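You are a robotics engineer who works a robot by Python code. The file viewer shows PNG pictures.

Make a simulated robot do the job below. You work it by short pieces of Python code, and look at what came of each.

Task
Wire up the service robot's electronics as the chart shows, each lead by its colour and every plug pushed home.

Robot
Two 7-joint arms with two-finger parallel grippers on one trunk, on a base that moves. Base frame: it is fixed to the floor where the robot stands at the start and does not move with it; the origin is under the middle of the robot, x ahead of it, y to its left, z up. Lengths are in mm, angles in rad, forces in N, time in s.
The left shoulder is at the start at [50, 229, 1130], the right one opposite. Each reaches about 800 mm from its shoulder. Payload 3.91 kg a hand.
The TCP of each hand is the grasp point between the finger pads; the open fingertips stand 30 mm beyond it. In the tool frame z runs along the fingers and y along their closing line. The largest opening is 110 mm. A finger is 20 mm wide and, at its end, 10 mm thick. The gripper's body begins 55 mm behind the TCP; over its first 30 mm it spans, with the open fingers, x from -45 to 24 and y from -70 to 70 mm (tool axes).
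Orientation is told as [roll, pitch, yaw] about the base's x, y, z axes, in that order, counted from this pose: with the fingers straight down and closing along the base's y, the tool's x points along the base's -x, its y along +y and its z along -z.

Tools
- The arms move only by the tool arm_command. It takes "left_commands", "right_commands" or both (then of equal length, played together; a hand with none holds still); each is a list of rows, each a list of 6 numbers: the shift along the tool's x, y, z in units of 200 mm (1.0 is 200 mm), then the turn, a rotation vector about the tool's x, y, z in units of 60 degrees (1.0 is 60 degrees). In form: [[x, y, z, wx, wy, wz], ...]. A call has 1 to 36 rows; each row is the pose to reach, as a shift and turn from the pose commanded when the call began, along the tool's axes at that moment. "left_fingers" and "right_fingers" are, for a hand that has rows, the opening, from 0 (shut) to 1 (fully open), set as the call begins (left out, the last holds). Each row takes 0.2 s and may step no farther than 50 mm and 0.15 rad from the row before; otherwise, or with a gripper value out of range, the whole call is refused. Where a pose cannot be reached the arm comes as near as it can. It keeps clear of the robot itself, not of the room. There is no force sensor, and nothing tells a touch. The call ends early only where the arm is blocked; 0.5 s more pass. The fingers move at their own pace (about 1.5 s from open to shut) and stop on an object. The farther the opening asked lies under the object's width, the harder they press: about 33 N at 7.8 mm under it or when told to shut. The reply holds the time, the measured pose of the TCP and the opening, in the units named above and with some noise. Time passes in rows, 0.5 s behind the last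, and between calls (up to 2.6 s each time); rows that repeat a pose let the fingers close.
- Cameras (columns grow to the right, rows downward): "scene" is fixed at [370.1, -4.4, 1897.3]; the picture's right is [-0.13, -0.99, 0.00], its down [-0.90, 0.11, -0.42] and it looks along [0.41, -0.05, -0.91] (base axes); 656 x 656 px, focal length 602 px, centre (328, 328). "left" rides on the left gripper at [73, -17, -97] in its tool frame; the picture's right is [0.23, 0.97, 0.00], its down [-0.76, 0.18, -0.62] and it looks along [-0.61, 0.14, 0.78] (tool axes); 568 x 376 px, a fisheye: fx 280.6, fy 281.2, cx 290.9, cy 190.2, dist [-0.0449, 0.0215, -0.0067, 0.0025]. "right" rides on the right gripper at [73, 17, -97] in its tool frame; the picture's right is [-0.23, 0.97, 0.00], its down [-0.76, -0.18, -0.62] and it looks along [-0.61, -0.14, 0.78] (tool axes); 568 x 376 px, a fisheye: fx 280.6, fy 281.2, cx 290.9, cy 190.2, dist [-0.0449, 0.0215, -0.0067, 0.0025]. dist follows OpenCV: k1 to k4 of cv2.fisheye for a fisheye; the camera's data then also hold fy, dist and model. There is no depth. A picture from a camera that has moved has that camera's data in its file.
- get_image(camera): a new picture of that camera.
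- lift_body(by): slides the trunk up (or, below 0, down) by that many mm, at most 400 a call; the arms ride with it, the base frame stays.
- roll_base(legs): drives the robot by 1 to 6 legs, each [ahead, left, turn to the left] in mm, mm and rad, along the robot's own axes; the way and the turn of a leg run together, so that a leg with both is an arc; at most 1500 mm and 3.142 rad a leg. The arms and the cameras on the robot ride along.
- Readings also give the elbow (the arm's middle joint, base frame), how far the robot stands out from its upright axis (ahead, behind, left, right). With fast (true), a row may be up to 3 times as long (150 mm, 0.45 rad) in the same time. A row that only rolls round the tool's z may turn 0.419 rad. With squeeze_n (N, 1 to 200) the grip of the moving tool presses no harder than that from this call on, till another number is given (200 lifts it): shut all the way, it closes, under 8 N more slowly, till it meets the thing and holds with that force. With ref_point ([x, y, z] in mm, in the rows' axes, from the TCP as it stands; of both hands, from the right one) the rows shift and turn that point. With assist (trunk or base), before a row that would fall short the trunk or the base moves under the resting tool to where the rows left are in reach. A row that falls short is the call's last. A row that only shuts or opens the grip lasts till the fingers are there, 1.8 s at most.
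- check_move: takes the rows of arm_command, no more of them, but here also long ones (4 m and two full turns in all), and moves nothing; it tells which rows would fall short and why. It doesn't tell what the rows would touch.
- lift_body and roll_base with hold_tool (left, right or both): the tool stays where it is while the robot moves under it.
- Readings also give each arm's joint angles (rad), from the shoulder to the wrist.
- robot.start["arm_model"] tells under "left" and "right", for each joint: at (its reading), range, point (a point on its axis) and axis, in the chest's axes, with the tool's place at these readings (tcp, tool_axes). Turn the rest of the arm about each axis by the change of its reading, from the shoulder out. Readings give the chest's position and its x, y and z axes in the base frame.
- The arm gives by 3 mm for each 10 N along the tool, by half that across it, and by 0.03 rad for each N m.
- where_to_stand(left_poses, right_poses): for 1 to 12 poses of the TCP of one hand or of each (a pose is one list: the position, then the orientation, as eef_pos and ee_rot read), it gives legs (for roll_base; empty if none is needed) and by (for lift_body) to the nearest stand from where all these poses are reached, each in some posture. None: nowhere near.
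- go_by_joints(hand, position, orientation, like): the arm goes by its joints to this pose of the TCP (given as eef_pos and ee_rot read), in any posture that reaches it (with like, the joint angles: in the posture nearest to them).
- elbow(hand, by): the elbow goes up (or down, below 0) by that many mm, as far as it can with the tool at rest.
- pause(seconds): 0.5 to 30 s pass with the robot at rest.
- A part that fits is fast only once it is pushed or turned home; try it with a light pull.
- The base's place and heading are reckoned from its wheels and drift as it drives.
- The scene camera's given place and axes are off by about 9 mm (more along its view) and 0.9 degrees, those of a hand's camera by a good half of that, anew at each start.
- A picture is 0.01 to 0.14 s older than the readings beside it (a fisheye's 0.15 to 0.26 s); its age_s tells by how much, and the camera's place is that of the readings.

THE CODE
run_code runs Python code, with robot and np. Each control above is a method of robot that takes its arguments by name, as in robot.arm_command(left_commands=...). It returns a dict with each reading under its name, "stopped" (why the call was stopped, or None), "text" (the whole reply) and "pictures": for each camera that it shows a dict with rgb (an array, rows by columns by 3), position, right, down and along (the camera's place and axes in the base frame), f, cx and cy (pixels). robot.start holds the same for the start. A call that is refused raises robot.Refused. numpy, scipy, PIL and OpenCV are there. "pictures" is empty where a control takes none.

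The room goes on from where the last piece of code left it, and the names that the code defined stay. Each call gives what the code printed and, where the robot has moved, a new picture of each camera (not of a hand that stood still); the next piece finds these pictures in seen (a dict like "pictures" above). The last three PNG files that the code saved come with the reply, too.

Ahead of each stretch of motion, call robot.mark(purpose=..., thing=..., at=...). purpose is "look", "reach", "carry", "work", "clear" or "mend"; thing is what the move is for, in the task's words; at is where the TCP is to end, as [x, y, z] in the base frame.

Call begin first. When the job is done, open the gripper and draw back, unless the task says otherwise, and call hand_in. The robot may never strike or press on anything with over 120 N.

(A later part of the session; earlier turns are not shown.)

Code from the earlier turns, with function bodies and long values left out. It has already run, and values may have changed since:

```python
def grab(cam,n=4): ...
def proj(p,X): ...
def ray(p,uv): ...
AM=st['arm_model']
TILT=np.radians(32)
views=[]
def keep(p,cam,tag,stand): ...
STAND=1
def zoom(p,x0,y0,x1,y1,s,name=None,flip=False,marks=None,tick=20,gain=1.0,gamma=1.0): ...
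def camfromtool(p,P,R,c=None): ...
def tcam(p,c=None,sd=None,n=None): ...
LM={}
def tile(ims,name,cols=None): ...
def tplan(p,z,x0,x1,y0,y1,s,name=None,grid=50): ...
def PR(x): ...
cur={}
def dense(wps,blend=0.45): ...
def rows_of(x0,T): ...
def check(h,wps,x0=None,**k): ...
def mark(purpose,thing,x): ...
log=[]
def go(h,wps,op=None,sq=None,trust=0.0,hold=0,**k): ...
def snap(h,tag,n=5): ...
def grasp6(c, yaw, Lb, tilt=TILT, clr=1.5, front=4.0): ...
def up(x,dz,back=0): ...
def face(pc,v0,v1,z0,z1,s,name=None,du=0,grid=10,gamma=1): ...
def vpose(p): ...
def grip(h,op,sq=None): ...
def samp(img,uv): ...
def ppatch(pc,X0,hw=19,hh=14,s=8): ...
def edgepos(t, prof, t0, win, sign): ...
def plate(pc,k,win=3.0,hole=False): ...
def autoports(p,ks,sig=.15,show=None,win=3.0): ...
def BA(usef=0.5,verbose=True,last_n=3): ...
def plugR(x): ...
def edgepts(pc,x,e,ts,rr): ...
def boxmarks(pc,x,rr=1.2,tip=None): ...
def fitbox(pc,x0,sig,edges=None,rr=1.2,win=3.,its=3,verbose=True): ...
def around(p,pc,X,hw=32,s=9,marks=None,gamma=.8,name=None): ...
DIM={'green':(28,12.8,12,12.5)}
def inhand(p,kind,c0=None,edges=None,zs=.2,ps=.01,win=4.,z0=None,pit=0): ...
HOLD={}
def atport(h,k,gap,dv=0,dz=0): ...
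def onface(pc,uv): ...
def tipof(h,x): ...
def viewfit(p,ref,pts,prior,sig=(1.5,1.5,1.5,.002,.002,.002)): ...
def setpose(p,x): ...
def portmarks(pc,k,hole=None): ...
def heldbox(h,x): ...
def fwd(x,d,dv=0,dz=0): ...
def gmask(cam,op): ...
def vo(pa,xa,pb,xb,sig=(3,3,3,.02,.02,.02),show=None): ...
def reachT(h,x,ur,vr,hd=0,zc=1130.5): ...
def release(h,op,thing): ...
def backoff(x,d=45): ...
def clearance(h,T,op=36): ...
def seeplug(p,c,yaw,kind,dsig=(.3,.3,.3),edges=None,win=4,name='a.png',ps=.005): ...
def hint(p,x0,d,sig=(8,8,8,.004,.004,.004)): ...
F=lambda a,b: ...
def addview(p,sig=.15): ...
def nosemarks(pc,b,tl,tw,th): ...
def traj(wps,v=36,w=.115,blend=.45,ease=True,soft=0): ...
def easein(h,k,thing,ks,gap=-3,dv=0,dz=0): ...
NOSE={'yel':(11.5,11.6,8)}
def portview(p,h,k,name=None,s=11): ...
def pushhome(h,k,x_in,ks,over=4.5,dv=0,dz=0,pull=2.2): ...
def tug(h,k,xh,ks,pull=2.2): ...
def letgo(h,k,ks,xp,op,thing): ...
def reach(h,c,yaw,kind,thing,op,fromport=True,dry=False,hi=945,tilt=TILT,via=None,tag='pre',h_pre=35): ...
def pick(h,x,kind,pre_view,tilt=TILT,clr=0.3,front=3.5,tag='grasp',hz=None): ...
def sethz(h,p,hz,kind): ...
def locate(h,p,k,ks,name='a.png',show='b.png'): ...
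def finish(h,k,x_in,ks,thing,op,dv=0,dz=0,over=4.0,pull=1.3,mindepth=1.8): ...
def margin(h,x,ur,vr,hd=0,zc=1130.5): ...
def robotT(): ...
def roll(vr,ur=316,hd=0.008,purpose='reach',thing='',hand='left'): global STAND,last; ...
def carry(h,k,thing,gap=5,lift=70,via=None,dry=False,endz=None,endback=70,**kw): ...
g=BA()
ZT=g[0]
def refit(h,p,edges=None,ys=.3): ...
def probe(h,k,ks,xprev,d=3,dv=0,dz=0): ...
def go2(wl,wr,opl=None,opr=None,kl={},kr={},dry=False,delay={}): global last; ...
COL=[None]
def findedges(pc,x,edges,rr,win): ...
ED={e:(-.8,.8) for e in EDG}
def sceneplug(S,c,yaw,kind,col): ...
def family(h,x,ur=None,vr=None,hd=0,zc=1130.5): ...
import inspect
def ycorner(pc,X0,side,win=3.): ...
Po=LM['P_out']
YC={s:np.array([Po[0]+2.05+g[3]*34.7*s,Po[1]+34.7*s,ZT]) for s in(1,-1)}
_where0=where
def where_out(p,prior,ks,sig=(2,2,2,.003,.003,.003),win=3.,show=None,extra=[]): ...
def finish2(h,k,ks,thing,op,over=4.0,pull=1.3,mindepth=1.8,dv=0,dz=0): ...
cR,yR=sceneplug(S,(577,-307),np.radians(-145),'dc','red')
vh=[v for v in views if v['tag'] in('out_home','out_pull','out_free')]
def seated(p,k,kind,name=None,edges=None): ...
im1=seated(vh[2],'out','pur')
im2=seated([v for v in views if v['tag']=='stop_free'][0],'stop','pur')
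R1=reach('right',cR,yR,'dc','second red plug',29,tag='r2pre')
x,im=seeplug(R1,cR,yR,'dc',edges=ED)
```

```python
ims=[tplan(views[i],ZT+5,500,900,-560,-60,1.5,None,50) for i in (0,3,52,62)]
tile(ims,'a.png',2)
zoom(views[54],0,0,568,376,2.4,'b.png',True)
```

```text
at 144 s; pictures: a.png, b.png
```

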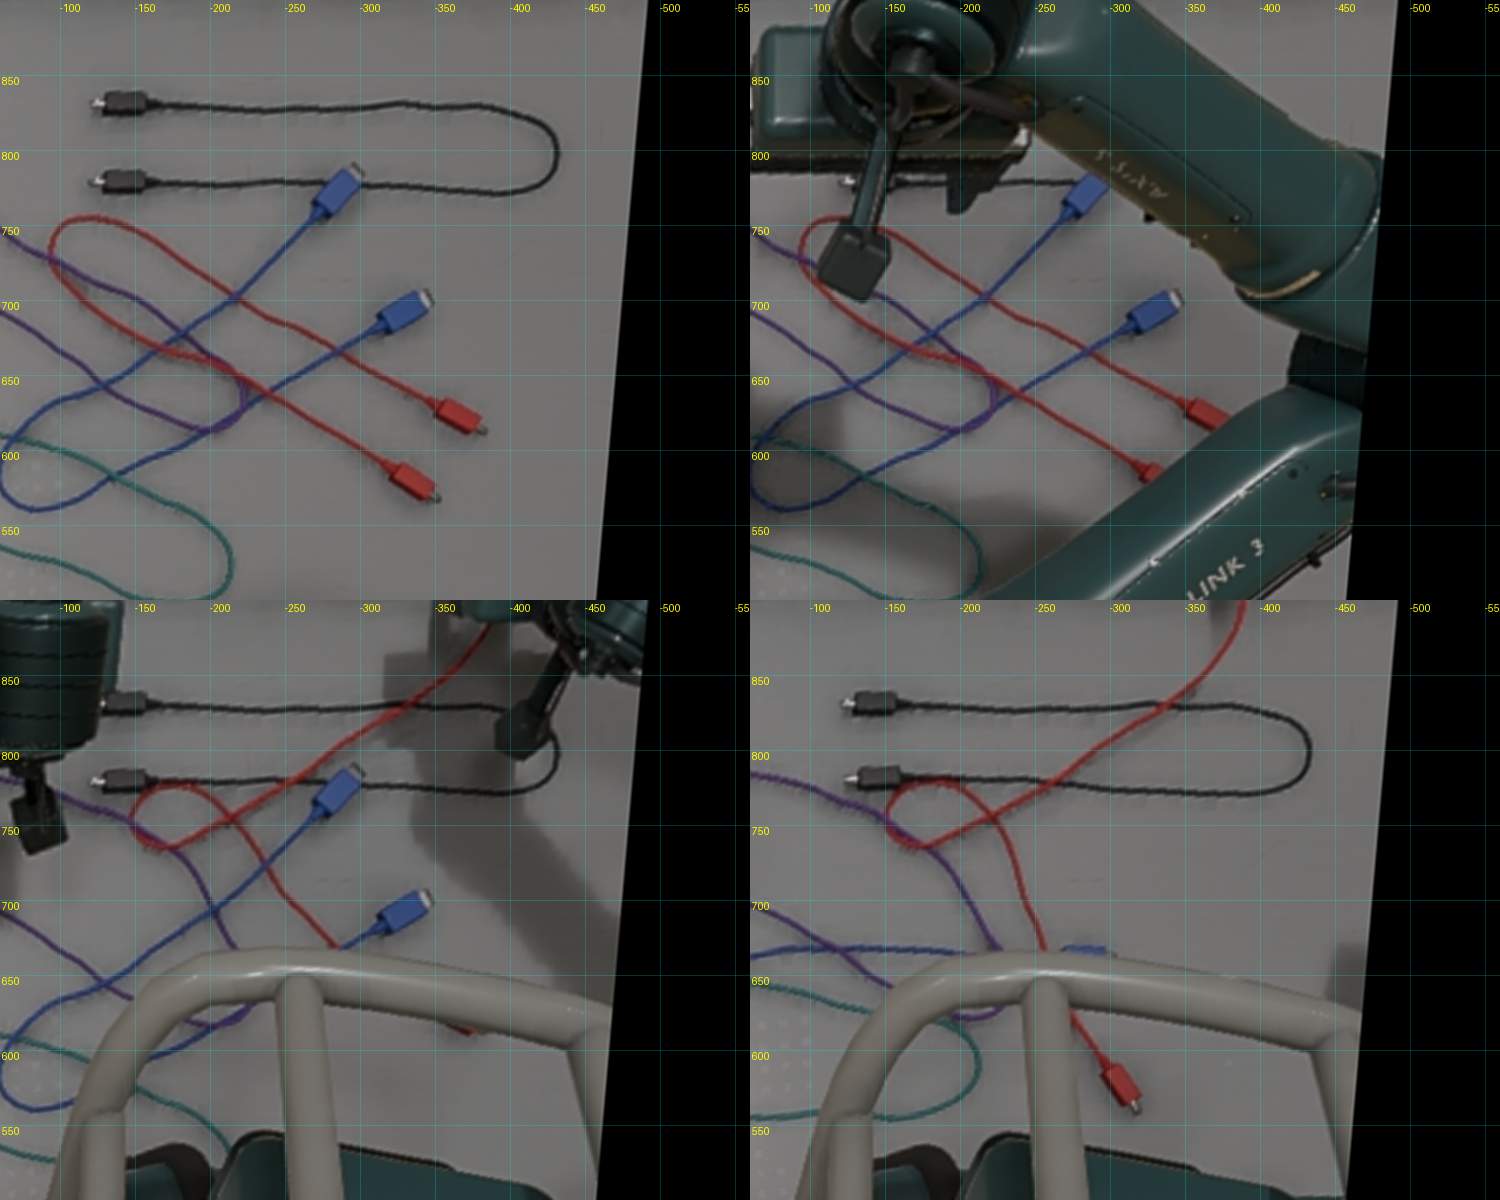

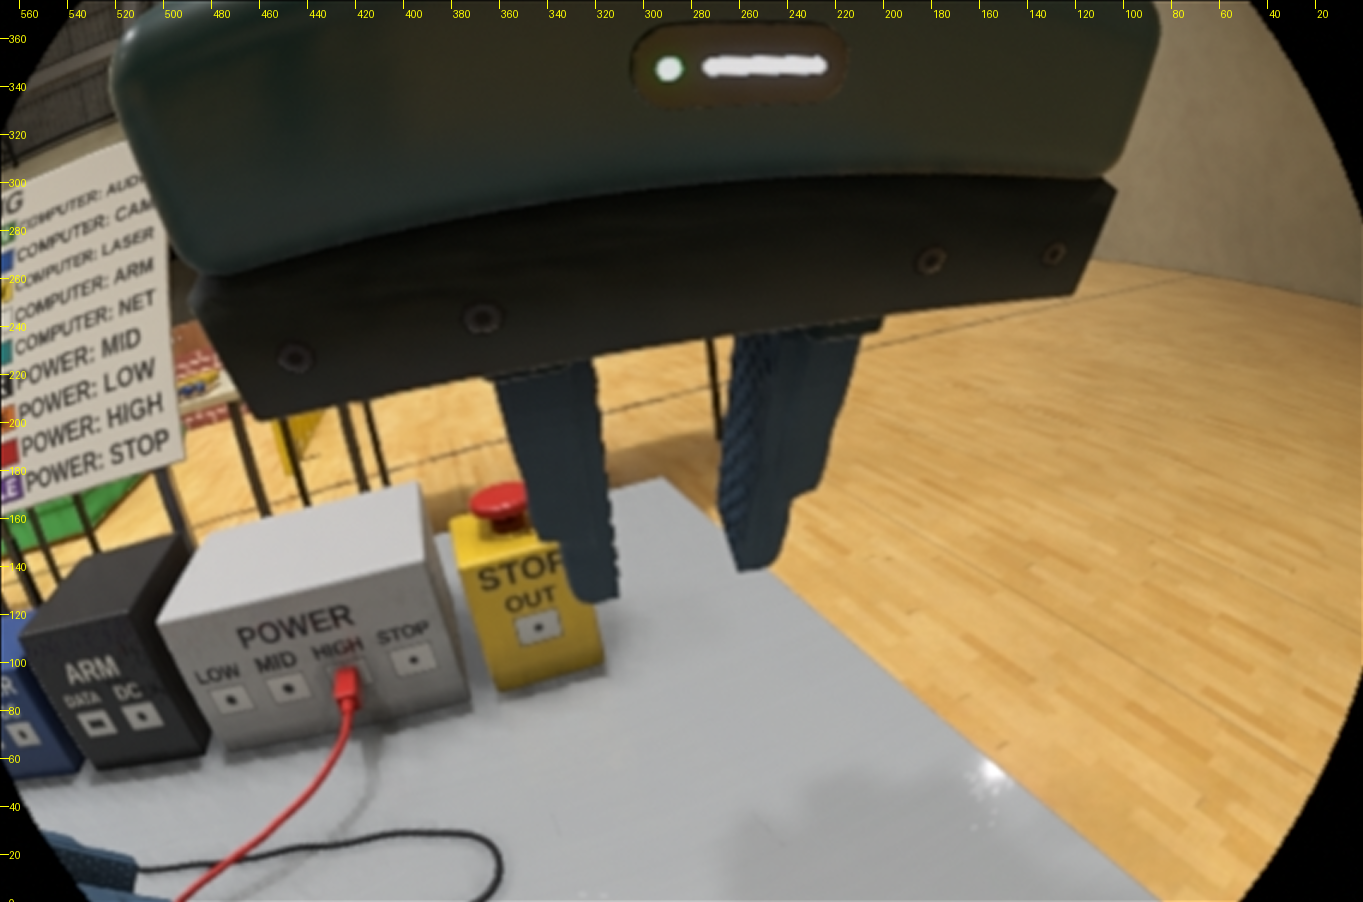

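```python
ims=[tplan(views[i],ZT+5,620,740,-330,-190,5,None,200) for i in (0,3)]
tile(ims,'a.png',2)
zoom(views[53],0,0,568,290,2.7,'b.png',True)
```

```text
at 144 s; pictures: a.png, b.png
```

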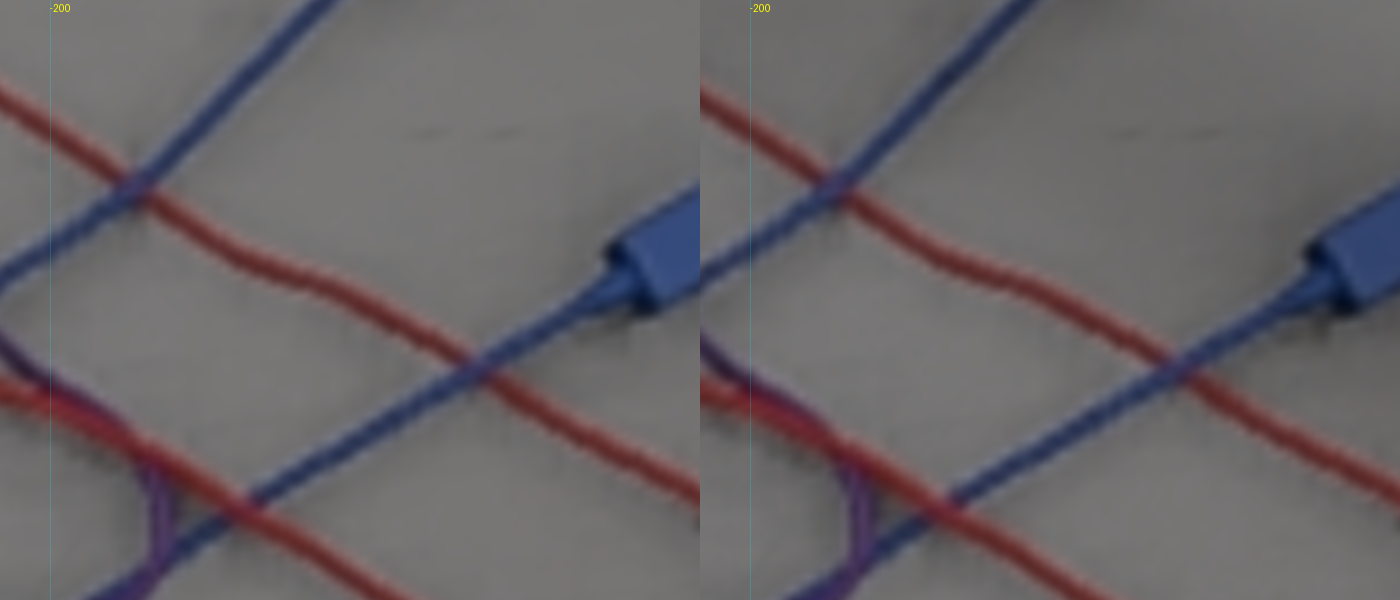

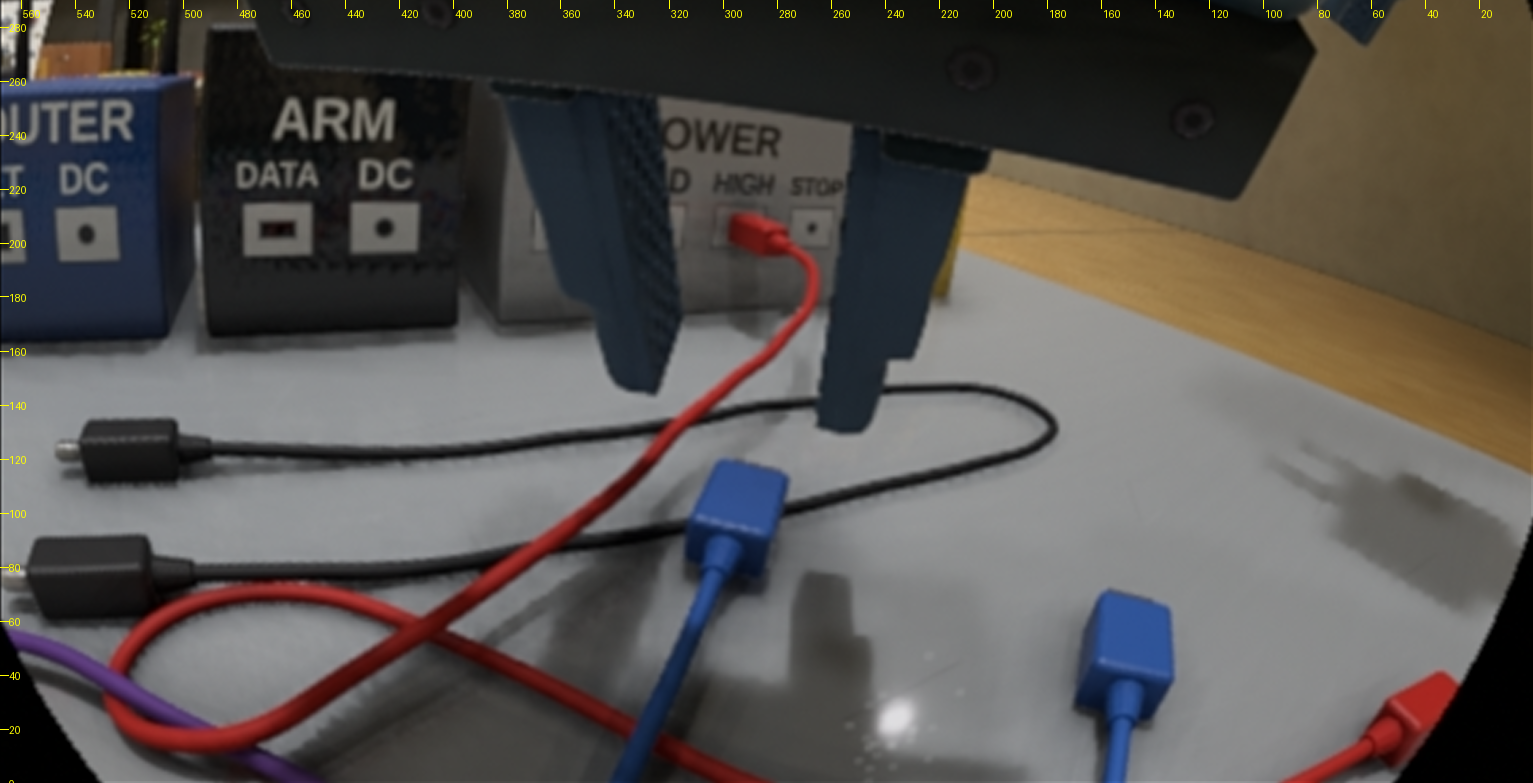

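```python
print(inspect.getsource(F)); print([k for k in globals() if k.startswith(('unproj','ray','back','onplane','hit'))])
zoom(R1,260,0,380,50,10,'a.png',True)
```

```text
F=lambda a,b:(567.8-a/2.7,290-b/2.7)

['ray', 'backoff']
at 144 s; pictures: a.png
```

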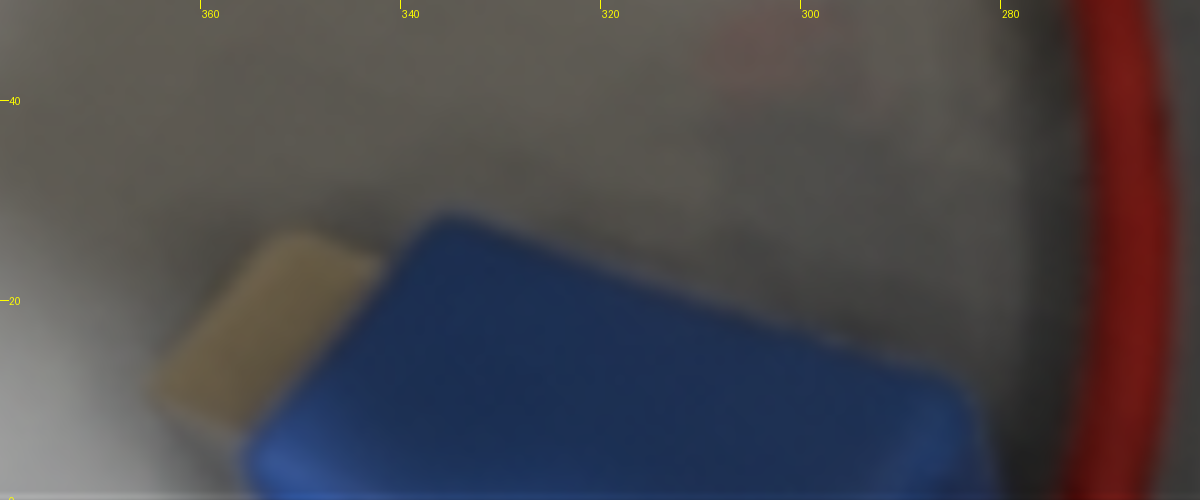

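```python
def onz(p,uv,z):
    pc=tcam(p); d=np.array(ray(pc,np.array([uv],float))).reshape(-1)[-3:]; o=np.array(pc['position']); return o+d*(z-o[2])/d[2]
Q=[onz(R1,(380-a/10,50-b/10),ZT+12) for a,b in[(442,200),(232,455),(965,378)]]
print(np.round(Q,1),np.linalg.norm(Q[0]-Q[1]),np.linalg.norm(Q[0]-Q[2]))
yBl=np.arctan2(*(Q[0]-Q[2])[1::-1]); cBl=((Q[1]+Q[2])/2)[:2]; print(cBl,np.degrees(yBl))
G=grasp6(cBl,yBl,28); print(margin('left',G,*robotT())); family('left',G)
```

```text
(p, uv)
[[ 636.3 -298.5  810.3]
 [ 653.  -300.4  810.3]
 [ 639.  -272.6  810.3]] 16.831381943672074 26.109971270077693
[ 646.02218537 -286.50064085] -95.8749854417484
0.1(443)
  elbow z 861 [ 0.26 -0.38 -0.7   1.65 -2.82  1.72  2.34] margin 0.02
  elbow z 1227 [ 1.97 -0.36 -2.41  1.65 -0.43  0.1   2.44] margin 0.05
at 144 s; pictures: none, as the robot has not moved
```

```python
def portpose(k): return np.array([LM['P_'+k][0]-30,LM['P_'+k][1],863.3,.007,TILT,0])
jobs=[('left','blueB',grasp6(cBl,yBl,28)),('left','cam',portpose('cam')),('left','tealA',grasp6((648,70),1.6,28)),('left','tealB',grasp6((582,74),1.26,28)),('left','cnet',portpose('cnet')),('left','rnet',portpose('rnet')),
('left','blkA',grasp6((831,-143),1.6,28)),('left','blkB',grasp6((781,-145),1.6,28)),('left','cdc',portpose('cdc')),('left','mid',portpose('mid')),('right','redA',grasp6((565,-299),-2.64,28)),('right','adc',portpose('adc'))]
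for h,n,P in jobs: print(h,n,[margin(h,P,318,vr) for vr in(-93,-150,-190,-215,-230)])
print(AM['left']['range'])
```

```text
left blueB ['0.1(445)', '0.1(407)', '0.1(384)', '0.1(371)', '0.1(364)']
left cam ['0.2(492)', '  x(521)', '  x(545)', '  x(560)', '  x(570)']
left tealA ['0.4(363)', '0.3(339)', '0.3(326)', '0.3(321)', '0.3(318)']
left tealB ['0.2(284)', '0.1(253)', '  x(238)', '  x(231)', '  x(228)']
left cnet ['0.4(444)', '0.4(436)', '0.4(434)', '0.4(435)', '0.4(436)']
left rnet ['0.4(481)', '0.4(460)', '0.4(448)', '0.4(443)', '0.4(440)']
left blkA ['  .(626)', '0.1(591)', '0.2(570)', '0.3(557)', '0.3(550)']
left blkB ['  x(591)', '0.2(554)', '0.3(531)', '0.3(517)', '0.4(509)']
left cdc ['0.4(455)', '0.4(442)', '0.4(436)', '0.4(435)', '0.4(435)']
left mid ['  .(642)', '  x(602)', '0.1(575)', '0.2(559)', '0.2(550)']
right redA ['0.4(337)', '0.4(355)', '0.4(372)', '0.4(384)', '0.4(392)']
right adc ['0.4(447)', '0.4(463)', '0.4(477)', '0.4(488)', '0.4(495)']
[[-1.15192, 2.96706], [-0.40143, 2.56563], [-2.56563, 2.56563], [0.03491, 2.51327], [-2.86234, 2.86234], [-2.00713, 2.00713], [-3.00197, 3.00197]]
at 144 s; pictures: none, as the robot has not moved
```

```python
DIM['teal']=DIM['yel']; NOSE['teal']=NOSE['yel']
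def prew(c,yaw,kind,h_pre=35):
    G=grasp6(c,yaw,DIM[kind][0]); return G,[up(G,h_pre+50,15),up(G,h_pre,8)]
GB,wl=prew(cBl,yBl+.05,'blue')
wl=[np.array([715,-40,975,-.85,TILT,0])]+wl
xr=cur['right'].copy(); wr=[up(xr,30)+[0,-30,0,0,0,0],np.array([600,-520,925,-2.45,TILT,0])]
go2(wl,wr,dry=True,kl=dict(soft=3))
check('left',wl+[GB],soft=3)
```

```text
20 every row is in reach
apart [379, 380, 383, 388, 394, 398, 401, 391, 367, 334, 303, 273, 245, 222, 210, 210, 213, 214, 214, 214]
to faces [140 145 150 141 148 155 163 172 181 191 202 213 193 196 199 200 198 198 198 198] | body over table 86 | tips [162 160 157 154 151 147 143 139 133 127 119 111 100  85  65  48  38  37  37  36]
to faces [198 198 198 197 196 211 211 210 210 210 210 210 210 210 210 210 210 210 210 210] | body over table 93 | tips [43 55 65 73 80 86 91 94 96 96 96 96 96 96 96 96 96 96 96 96]
21 rows: left hand would fall short: row 13, 14, 15, 16, 17, 18, 19, 20, 21 (row 13: the arm would meet the other arm; short by 11.0 mm and 0.035 rad; the last pose is in reach with the trunk moved by 100.0 mm; with assist the robot looks for a place from which the rows are in reach)
at 144 s; pictures: scene
```

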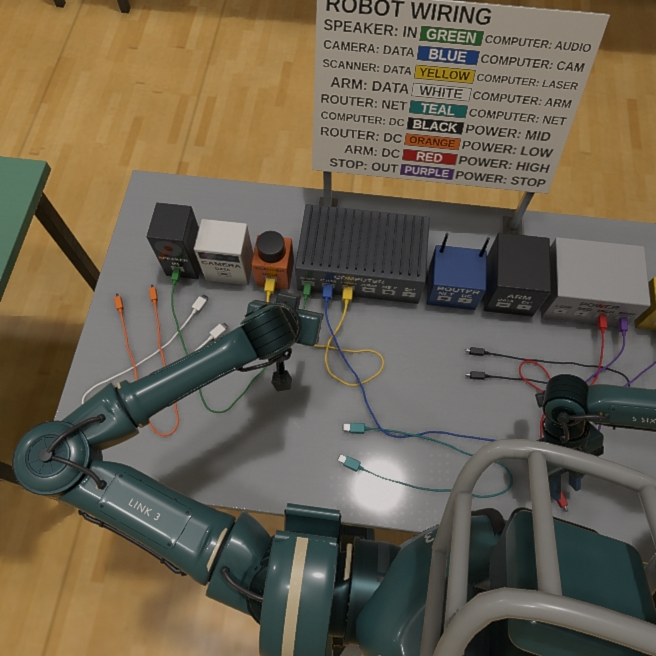

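```python
wr=[up(xr,22)+[0,-40,0,0,0,0],np.array([592,-480,900,-2.6,TILT,0])]
GB2=grasp6(cBl,yBl,28,TILT,.3,3.5)
go2(wl+[up(GB2,14),GB2],wr,dry=True,kl=dict(soft=3))
```

```text
21 left hand would fall short: row 17, 18, 19, 20, 21 (row 17: joint 7 at its end (1 is at the shoulder); short by 8.0 mm and 0.017 rad; the last pose is in reach with the trunk moved by 50.0 mm; with assist the robot looks for a place from which the rows are in reach)
apart [380, 381, 385, 390, 392, 391, 382, 365, 335, 301, 269, 238, 209, 183, 170, 180, 188, 191, 191, 191, 191]
to faces [140 145 150 141 148 156 164 173 182 193 204 215 193 197 200 197 194 194 194 194 194] | body over table 50 | tips [162 160 157 154 151 147 143 138 132 126 118 109  99  86  63  32  12   2   1   0   0]
to faces [198 198 198 197 197 196 196 195 195 195 195 195 195 195 195 195 195 195 195 195 195] | body over table 90 | tips [41 48 55 61 65 68 70 71 71 71 71 71 71 71 71 71 71 71 71 71 71]
at 144 s; pictures: scene
```

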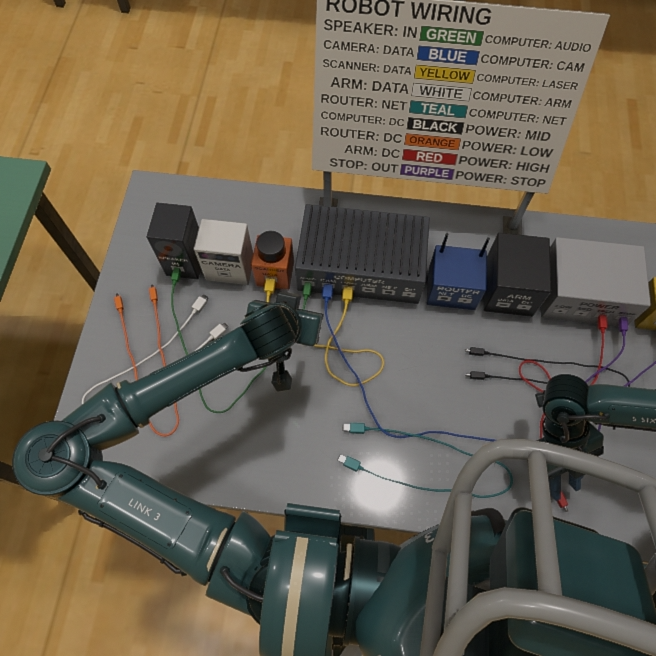

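```python
def go2check(wl,wr,kl={},kr={}):
    T={'left':traj([cur['left']]+wl,**kl),'right':traj([cur['right']]+wr,**kr)}
    n=max(len(t) for t in T.values())
    for h in T: T[h]=np.vstack([T[h]]+[T[h][-1]]*(n-len(T[h])))
    return n,robot.check_move(**{h+'_commands':rows_of(cur[h],T[h]) for h in T})['text']
for dy in(0,4,8,12,16):
  for tl in (TILT,):
    y=yBl+np.radians(dy); G=grasp6(cBl,y,28,tl,.3,3.5)
    w=[np.array([715,-40,975,-.85,TILT,0]),up(G,85,15),up(G,35,8),up(G,14),G]
    print(dy,tl,go2check(w,wr,dict(soft=3)))
```

```text
0 0.5585053606381855 (21, 'left hand would fall short: row 15, 16, 17, 18, 19, 20, 21 (row 15: joint 7 at its end (1 is at the shoulder); short by 13.0 mm and 0.035 rad; the last pose is in reach with the trunk moved by 50.0 mm; with assist the robot looks for a place from which the rows are in reach)')
4 0.5585053606381855 (21, 'every row is in reach')
8 0.5585053606381855 (21, 'every row is in reach')
12 0.5585053606381855 (21, 'every row is in reach')
16 0.5585053606381855 (21, 'every row is in reach')
at 144 s; pictures: scene
```

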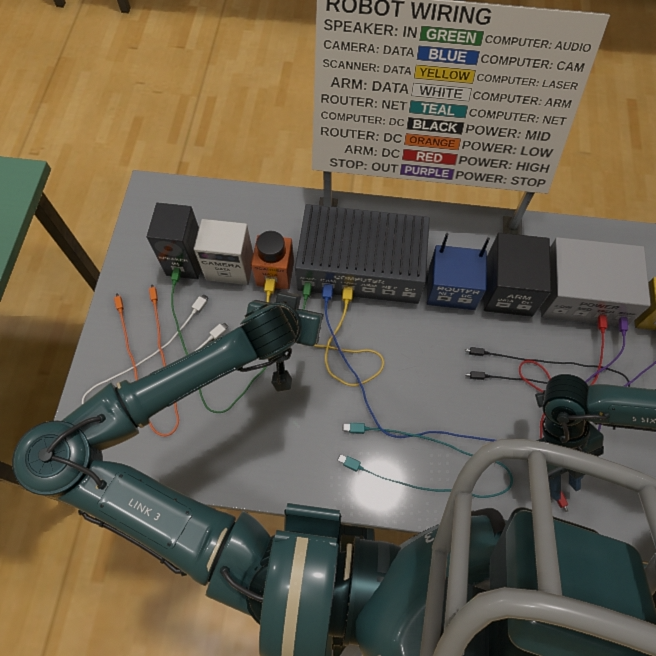

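```python
yG=yBl+np.radians(8)
GB,wl=prew(cBl,yG,'blue'); wl=[np.array([715,-40,975,-.85,TILT,0])]+wl
mark('reach','second blue plug',GB)
go2(wl,wr,opl=36,kl=dict(soft=3),delay={'right':3})
B1=snap('left','b2pre'); COL[0]='blue'
x,im=seeplug(B1,cBl,yBl,'blue',edges=ED,win=5,ps=.03)
im.save('a.png'); zoom(B1,0,0,568,290,2.7,'c.png',True)
```

```text
left 20 rows; stopped None | at [ 642.3 -264.4  863.7] [-1.537  0.557  0.   ] | err [-2.9 -0.2 -1.9] [-0.004 -0.002  0.   ] | w 35.8 | q [1.592, 0.0, -1.918, 1.778, -1.826, 0.695, -2.773]
right 20 rows; stopped None | at [ 592.  -478.8  898.6] [-2.595  0.557  0.001] | err [ 0.   1.2 -1.4] [ 0.005 -0.002  0.001] | w 28.9 | q [1.847, 1.321, -2.117, 2.126, -1.527, 1.838, 0.251]
box [ 648.13 -288.38  804.39] [-1.661  0.013  0.   ] [28.21 17.82 12.51] | res ft:-0.3 ft:0.1 rt:-0.2 rt:-0.0 rb:0.0 rb:1.1 lt:0.2 lt:-0.5 Rt:0.2 Rt:-1.7 Rb:0.9 Rb:0.5 rl:0.1 rl:-0.1 rR:-0.2 rR:-0.7 fR:-0.1 fR:0.1
at 149 s; pictures: scene, right, left, a.png, c.png
```

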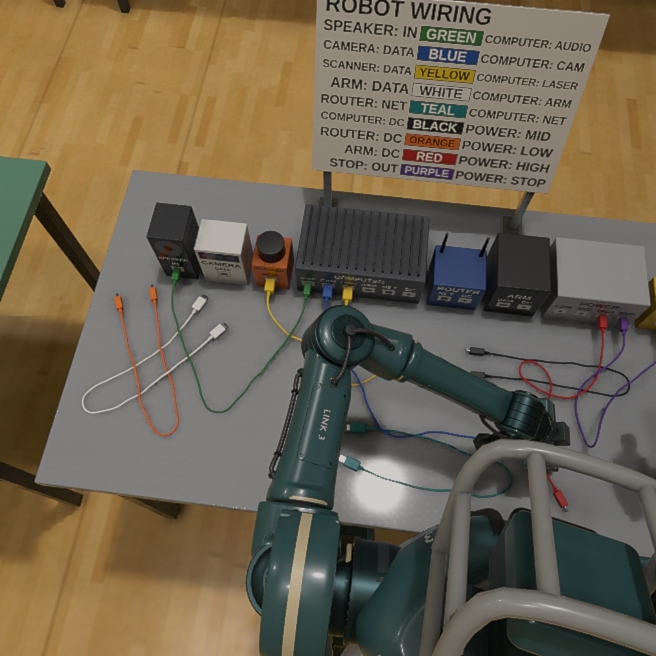

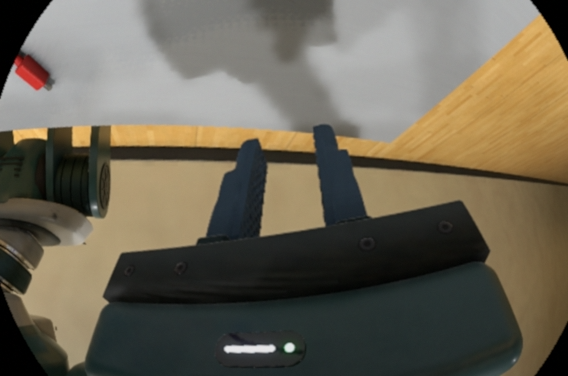

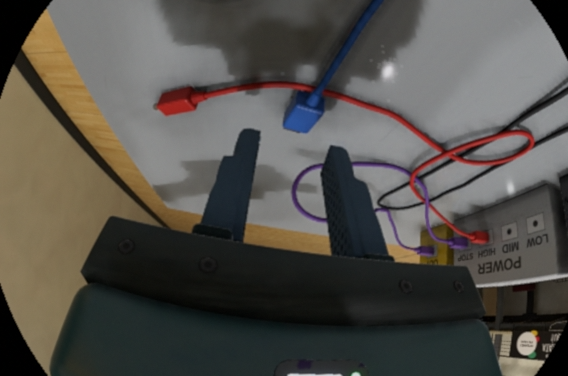

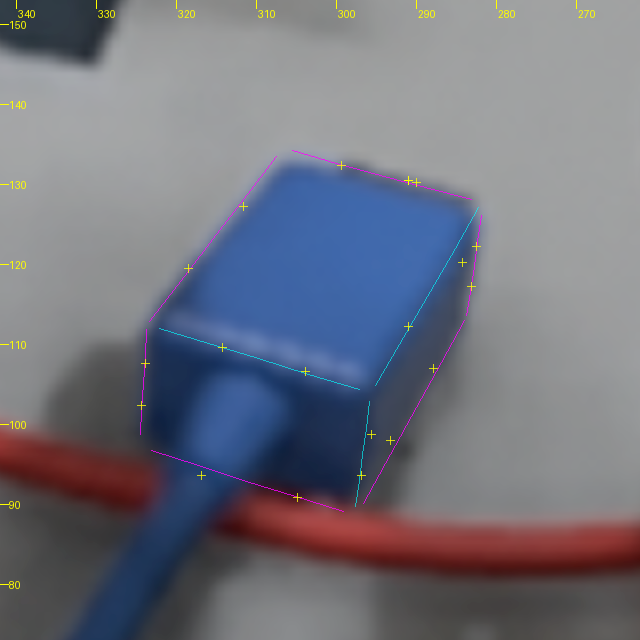

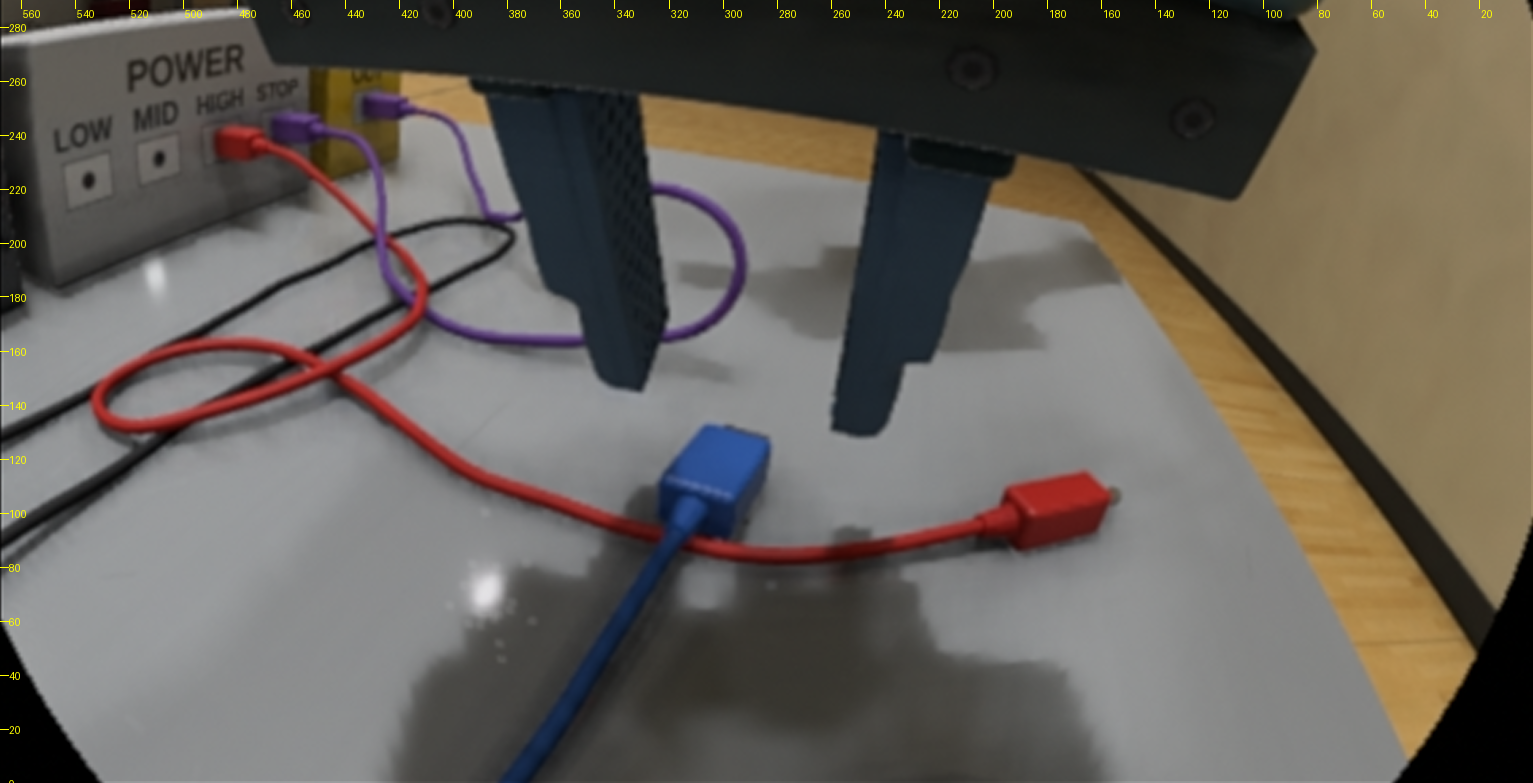

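```python
xx=x.copy(); xx[3]=-1.55
B2,im=pick('left',xx,'blue',B1,tag='b2grasp')
im=sethz('left',B2,31.5,'blue')
im.save('a.png'); zoom(B2,0,0,568,290,2.7,'c.png',True)
```

```text
left 5 rows; stopped None | at [ 647.1 -272.9  830.1] [-1.547  0.558  0.002] | err [-0.7  1.7  0.7] [ 0.003 -0.001  0.002] | w 35.8 | q [1.522, -0.044, -1.962, 1.688, -1.859, 0.653, -2.81] t 149.6
left 1 rows; stopped None | at [ 646.6 -273.6  830.9] [-1.545  0.558 -0.001] | err [-1.3  0.9  1.5] [ 0.005 -0.001 -0.001] | w 17.0 | q [1.52, -0.042, -1.962, 1.689, -1.859, 0.651, -2.81] t 150.4
z readings over table [31.8 32.6 32. ] aim 31.0
box [ 648.01 -288.38  804.32] [-1.55  -0.007 -0.   ] [27.95 18.63 12.  ] | res ft:0.1 ft:0.0 rt:-1.9 rt:-0.3 lt:-1.2 lt:0.6 rl:0.1 rl:0.0 rR:-0.4 rR:-0.8
in tool [ 1.63 -0.12 28.85] axis [-0.845  0.     0.535] pitch to tool 32.33
height used 31.35
box [ 648.06 -288.69  804.32] [-1.55  -0.007 -0.   ] [27.95 18.67 12.  ] | res ft:0.1 ft:0.0 rt:-1.8 rt:-0.2 lt:-1.2 lt:0.6 rl:0.1 rl:0.0 rR:-0.4 rR:-0.8
in tool [ 1.44 -0.07 29.13] axis [-0.845  0.     0.534] pitch to tool 32.3
at 150 s; pictures: scene, left, a.png, c.png
```

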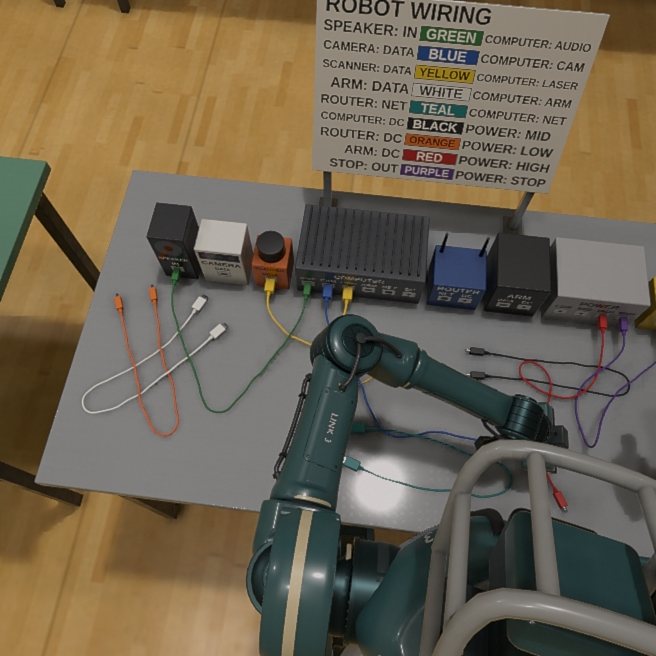

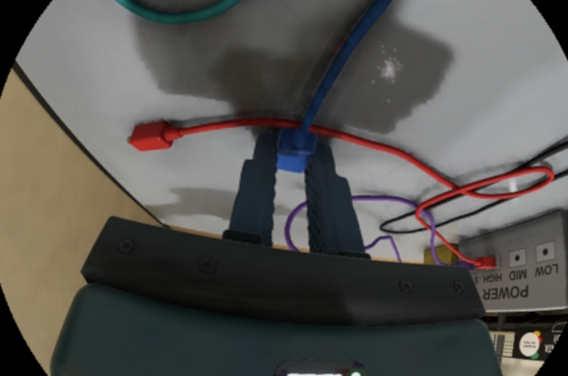

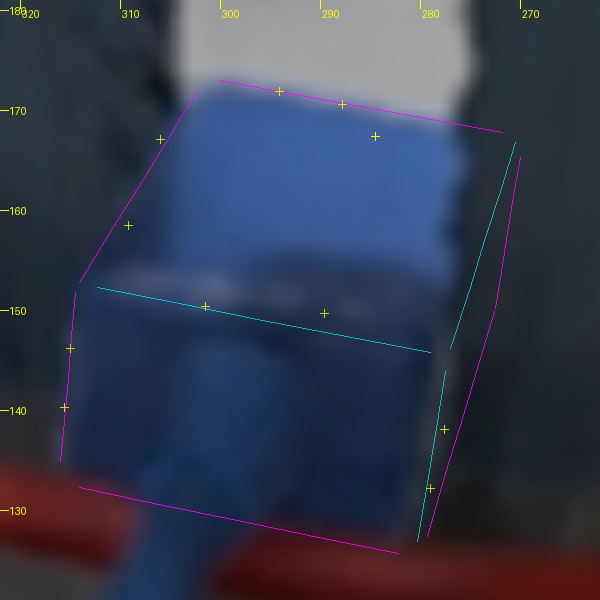

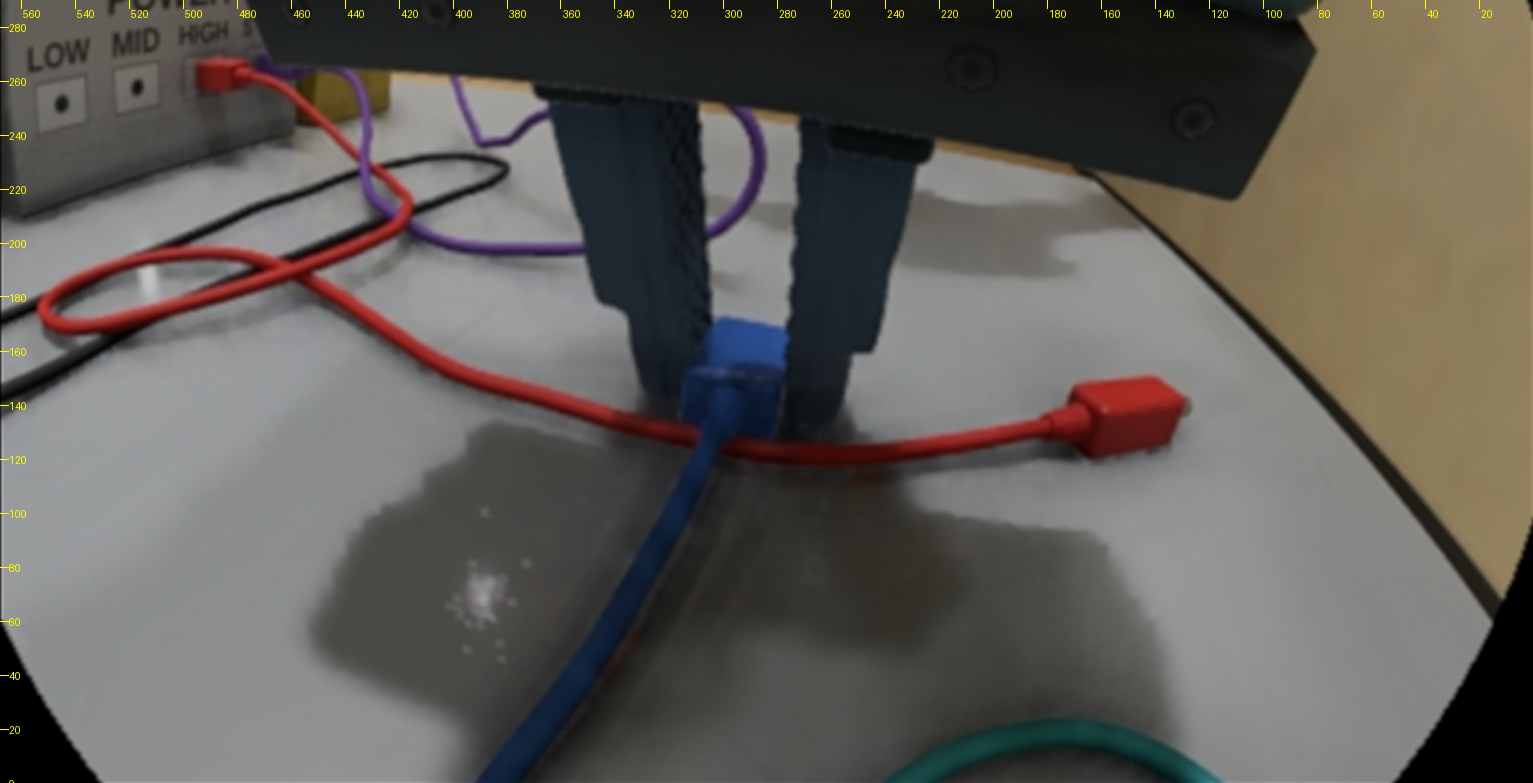

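```python
HOLD['left']['c'][1]=.5
def carryw(h,k,gap=5,lift=70,via=None,endz=None,endback=70):
    T1=atport(h,k,gap); x0=cur[h]
    e=up(T1,(lift-32) if endz is None else endz,endback); e[3]=T1[3]+(x0[3]-T1[3])*.08
    s=up(x0,lift); s[3]=x0[3]+(T1[3]-x0[3])*.08
    return [s]+list(via or [])+[e,up(T1,0,25),T1]
KC=dict(v=32,blend=.4,soft=4)
wl=carryw('left','cam',via=[np.array([745,-60,925,-.9,TILT,0]),np.array([795,200,915,-.35,TILT,0])],endback=55,endz=25)
GR=grasp6((565,-299.4),-2.644,28); wr=[up(GR,55,12)+[0,-40,0,0,0,0],up(GR,35,8)]
go2(wl,wr,kl=KC,kr=dict(v=24,soft=3),delay={'right':9},dry=True)
```

```text
31 every row is in reach
apart [180, 168, 167, 186, 210, 237, 265, 294, 321, 339, 349, 355, 361, 368, 375, 383, 391, 402, 419, 442, 469, 497, 525, 551, 558, 561, 564, 565, 565, 565, 565]
to faces [202 202 195 198 190 182 174 167 156 146 136 128 122 116 110 105 100  95  90  86  82  78  73  66  49  32  23  19  18  18  18] | body over table 62 | tips [13 38 62 73 78 82 85 88 91 92 93 93 92 91 90 89 87 85 82 79 74 69 64 55 39 33 33 33 33 33 33]
to faces [196 196 196 196 196 196 196 196 196 196 196 196 196 196 197 197 198 198 199 200 200 200 200 200 200 200 200 200 200 200 200] | body over table 86 | tips [70 70 70 70 70 70 70 70 70 69 67 65 63 60 57 53 49 44 40 37 37 37 36 36 36 36 36 36 36 36 36]
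at 150 s; pictures: scene
```

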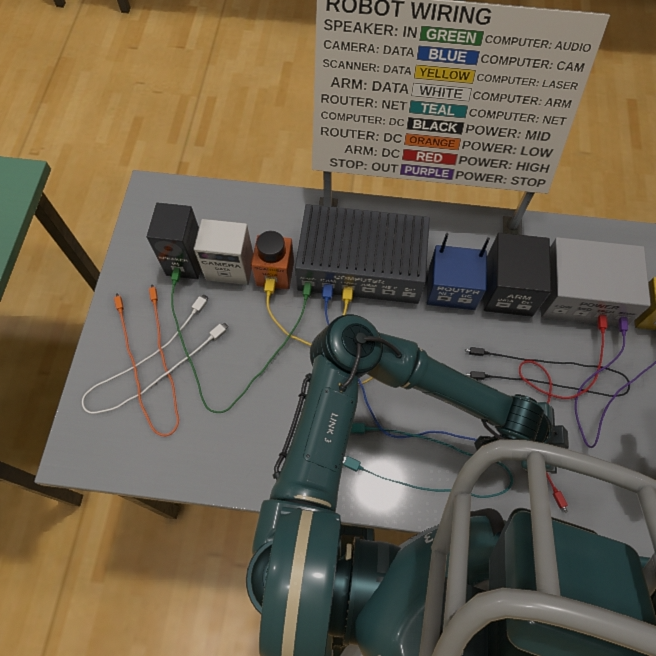

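```python
mark('carry','second blue plug to CAMERA DATA',atport('left','cam',-9))
go2(wl,wr,kl=KC,kr=dict(v=24,soft=3),delay={'right':9})
B3=snap('left','cam_port'); R1=snap('right','r2pre2')
zoom(B3,0,0,568,290,2.7,'c.png',True)
S=keep(grab('scene',6),'scene','S',STAND)
tplan(S,ZT+5,490,940,-350,500,1.7,'a.png',50)
```

```text
left 31 rows; stopped None | at [875.  370.4 860.4] [ 0.012  0.563 -0.005] | err [-0.6 -0.4 -2.1] [ 0.005 -0.001 -0.005] | w 17.0 | q [1.669, 1.197, -2.066, 1.464, -1.707, 0.637, -2.747]
right 31 rows; stopped None | at [ 586.3 -289.9  868.3] [-2.644  0.558  0.   ] | err [ 1.6 -1.1  2.7] [-0.    -0.001  0.   ] | w 28.9 | q [1.642, 0.721, -2.025, 2.126, -1.309, 1.559, 0.841]
at 157 s; pictures: scene, right, left, c.png, a.png
```

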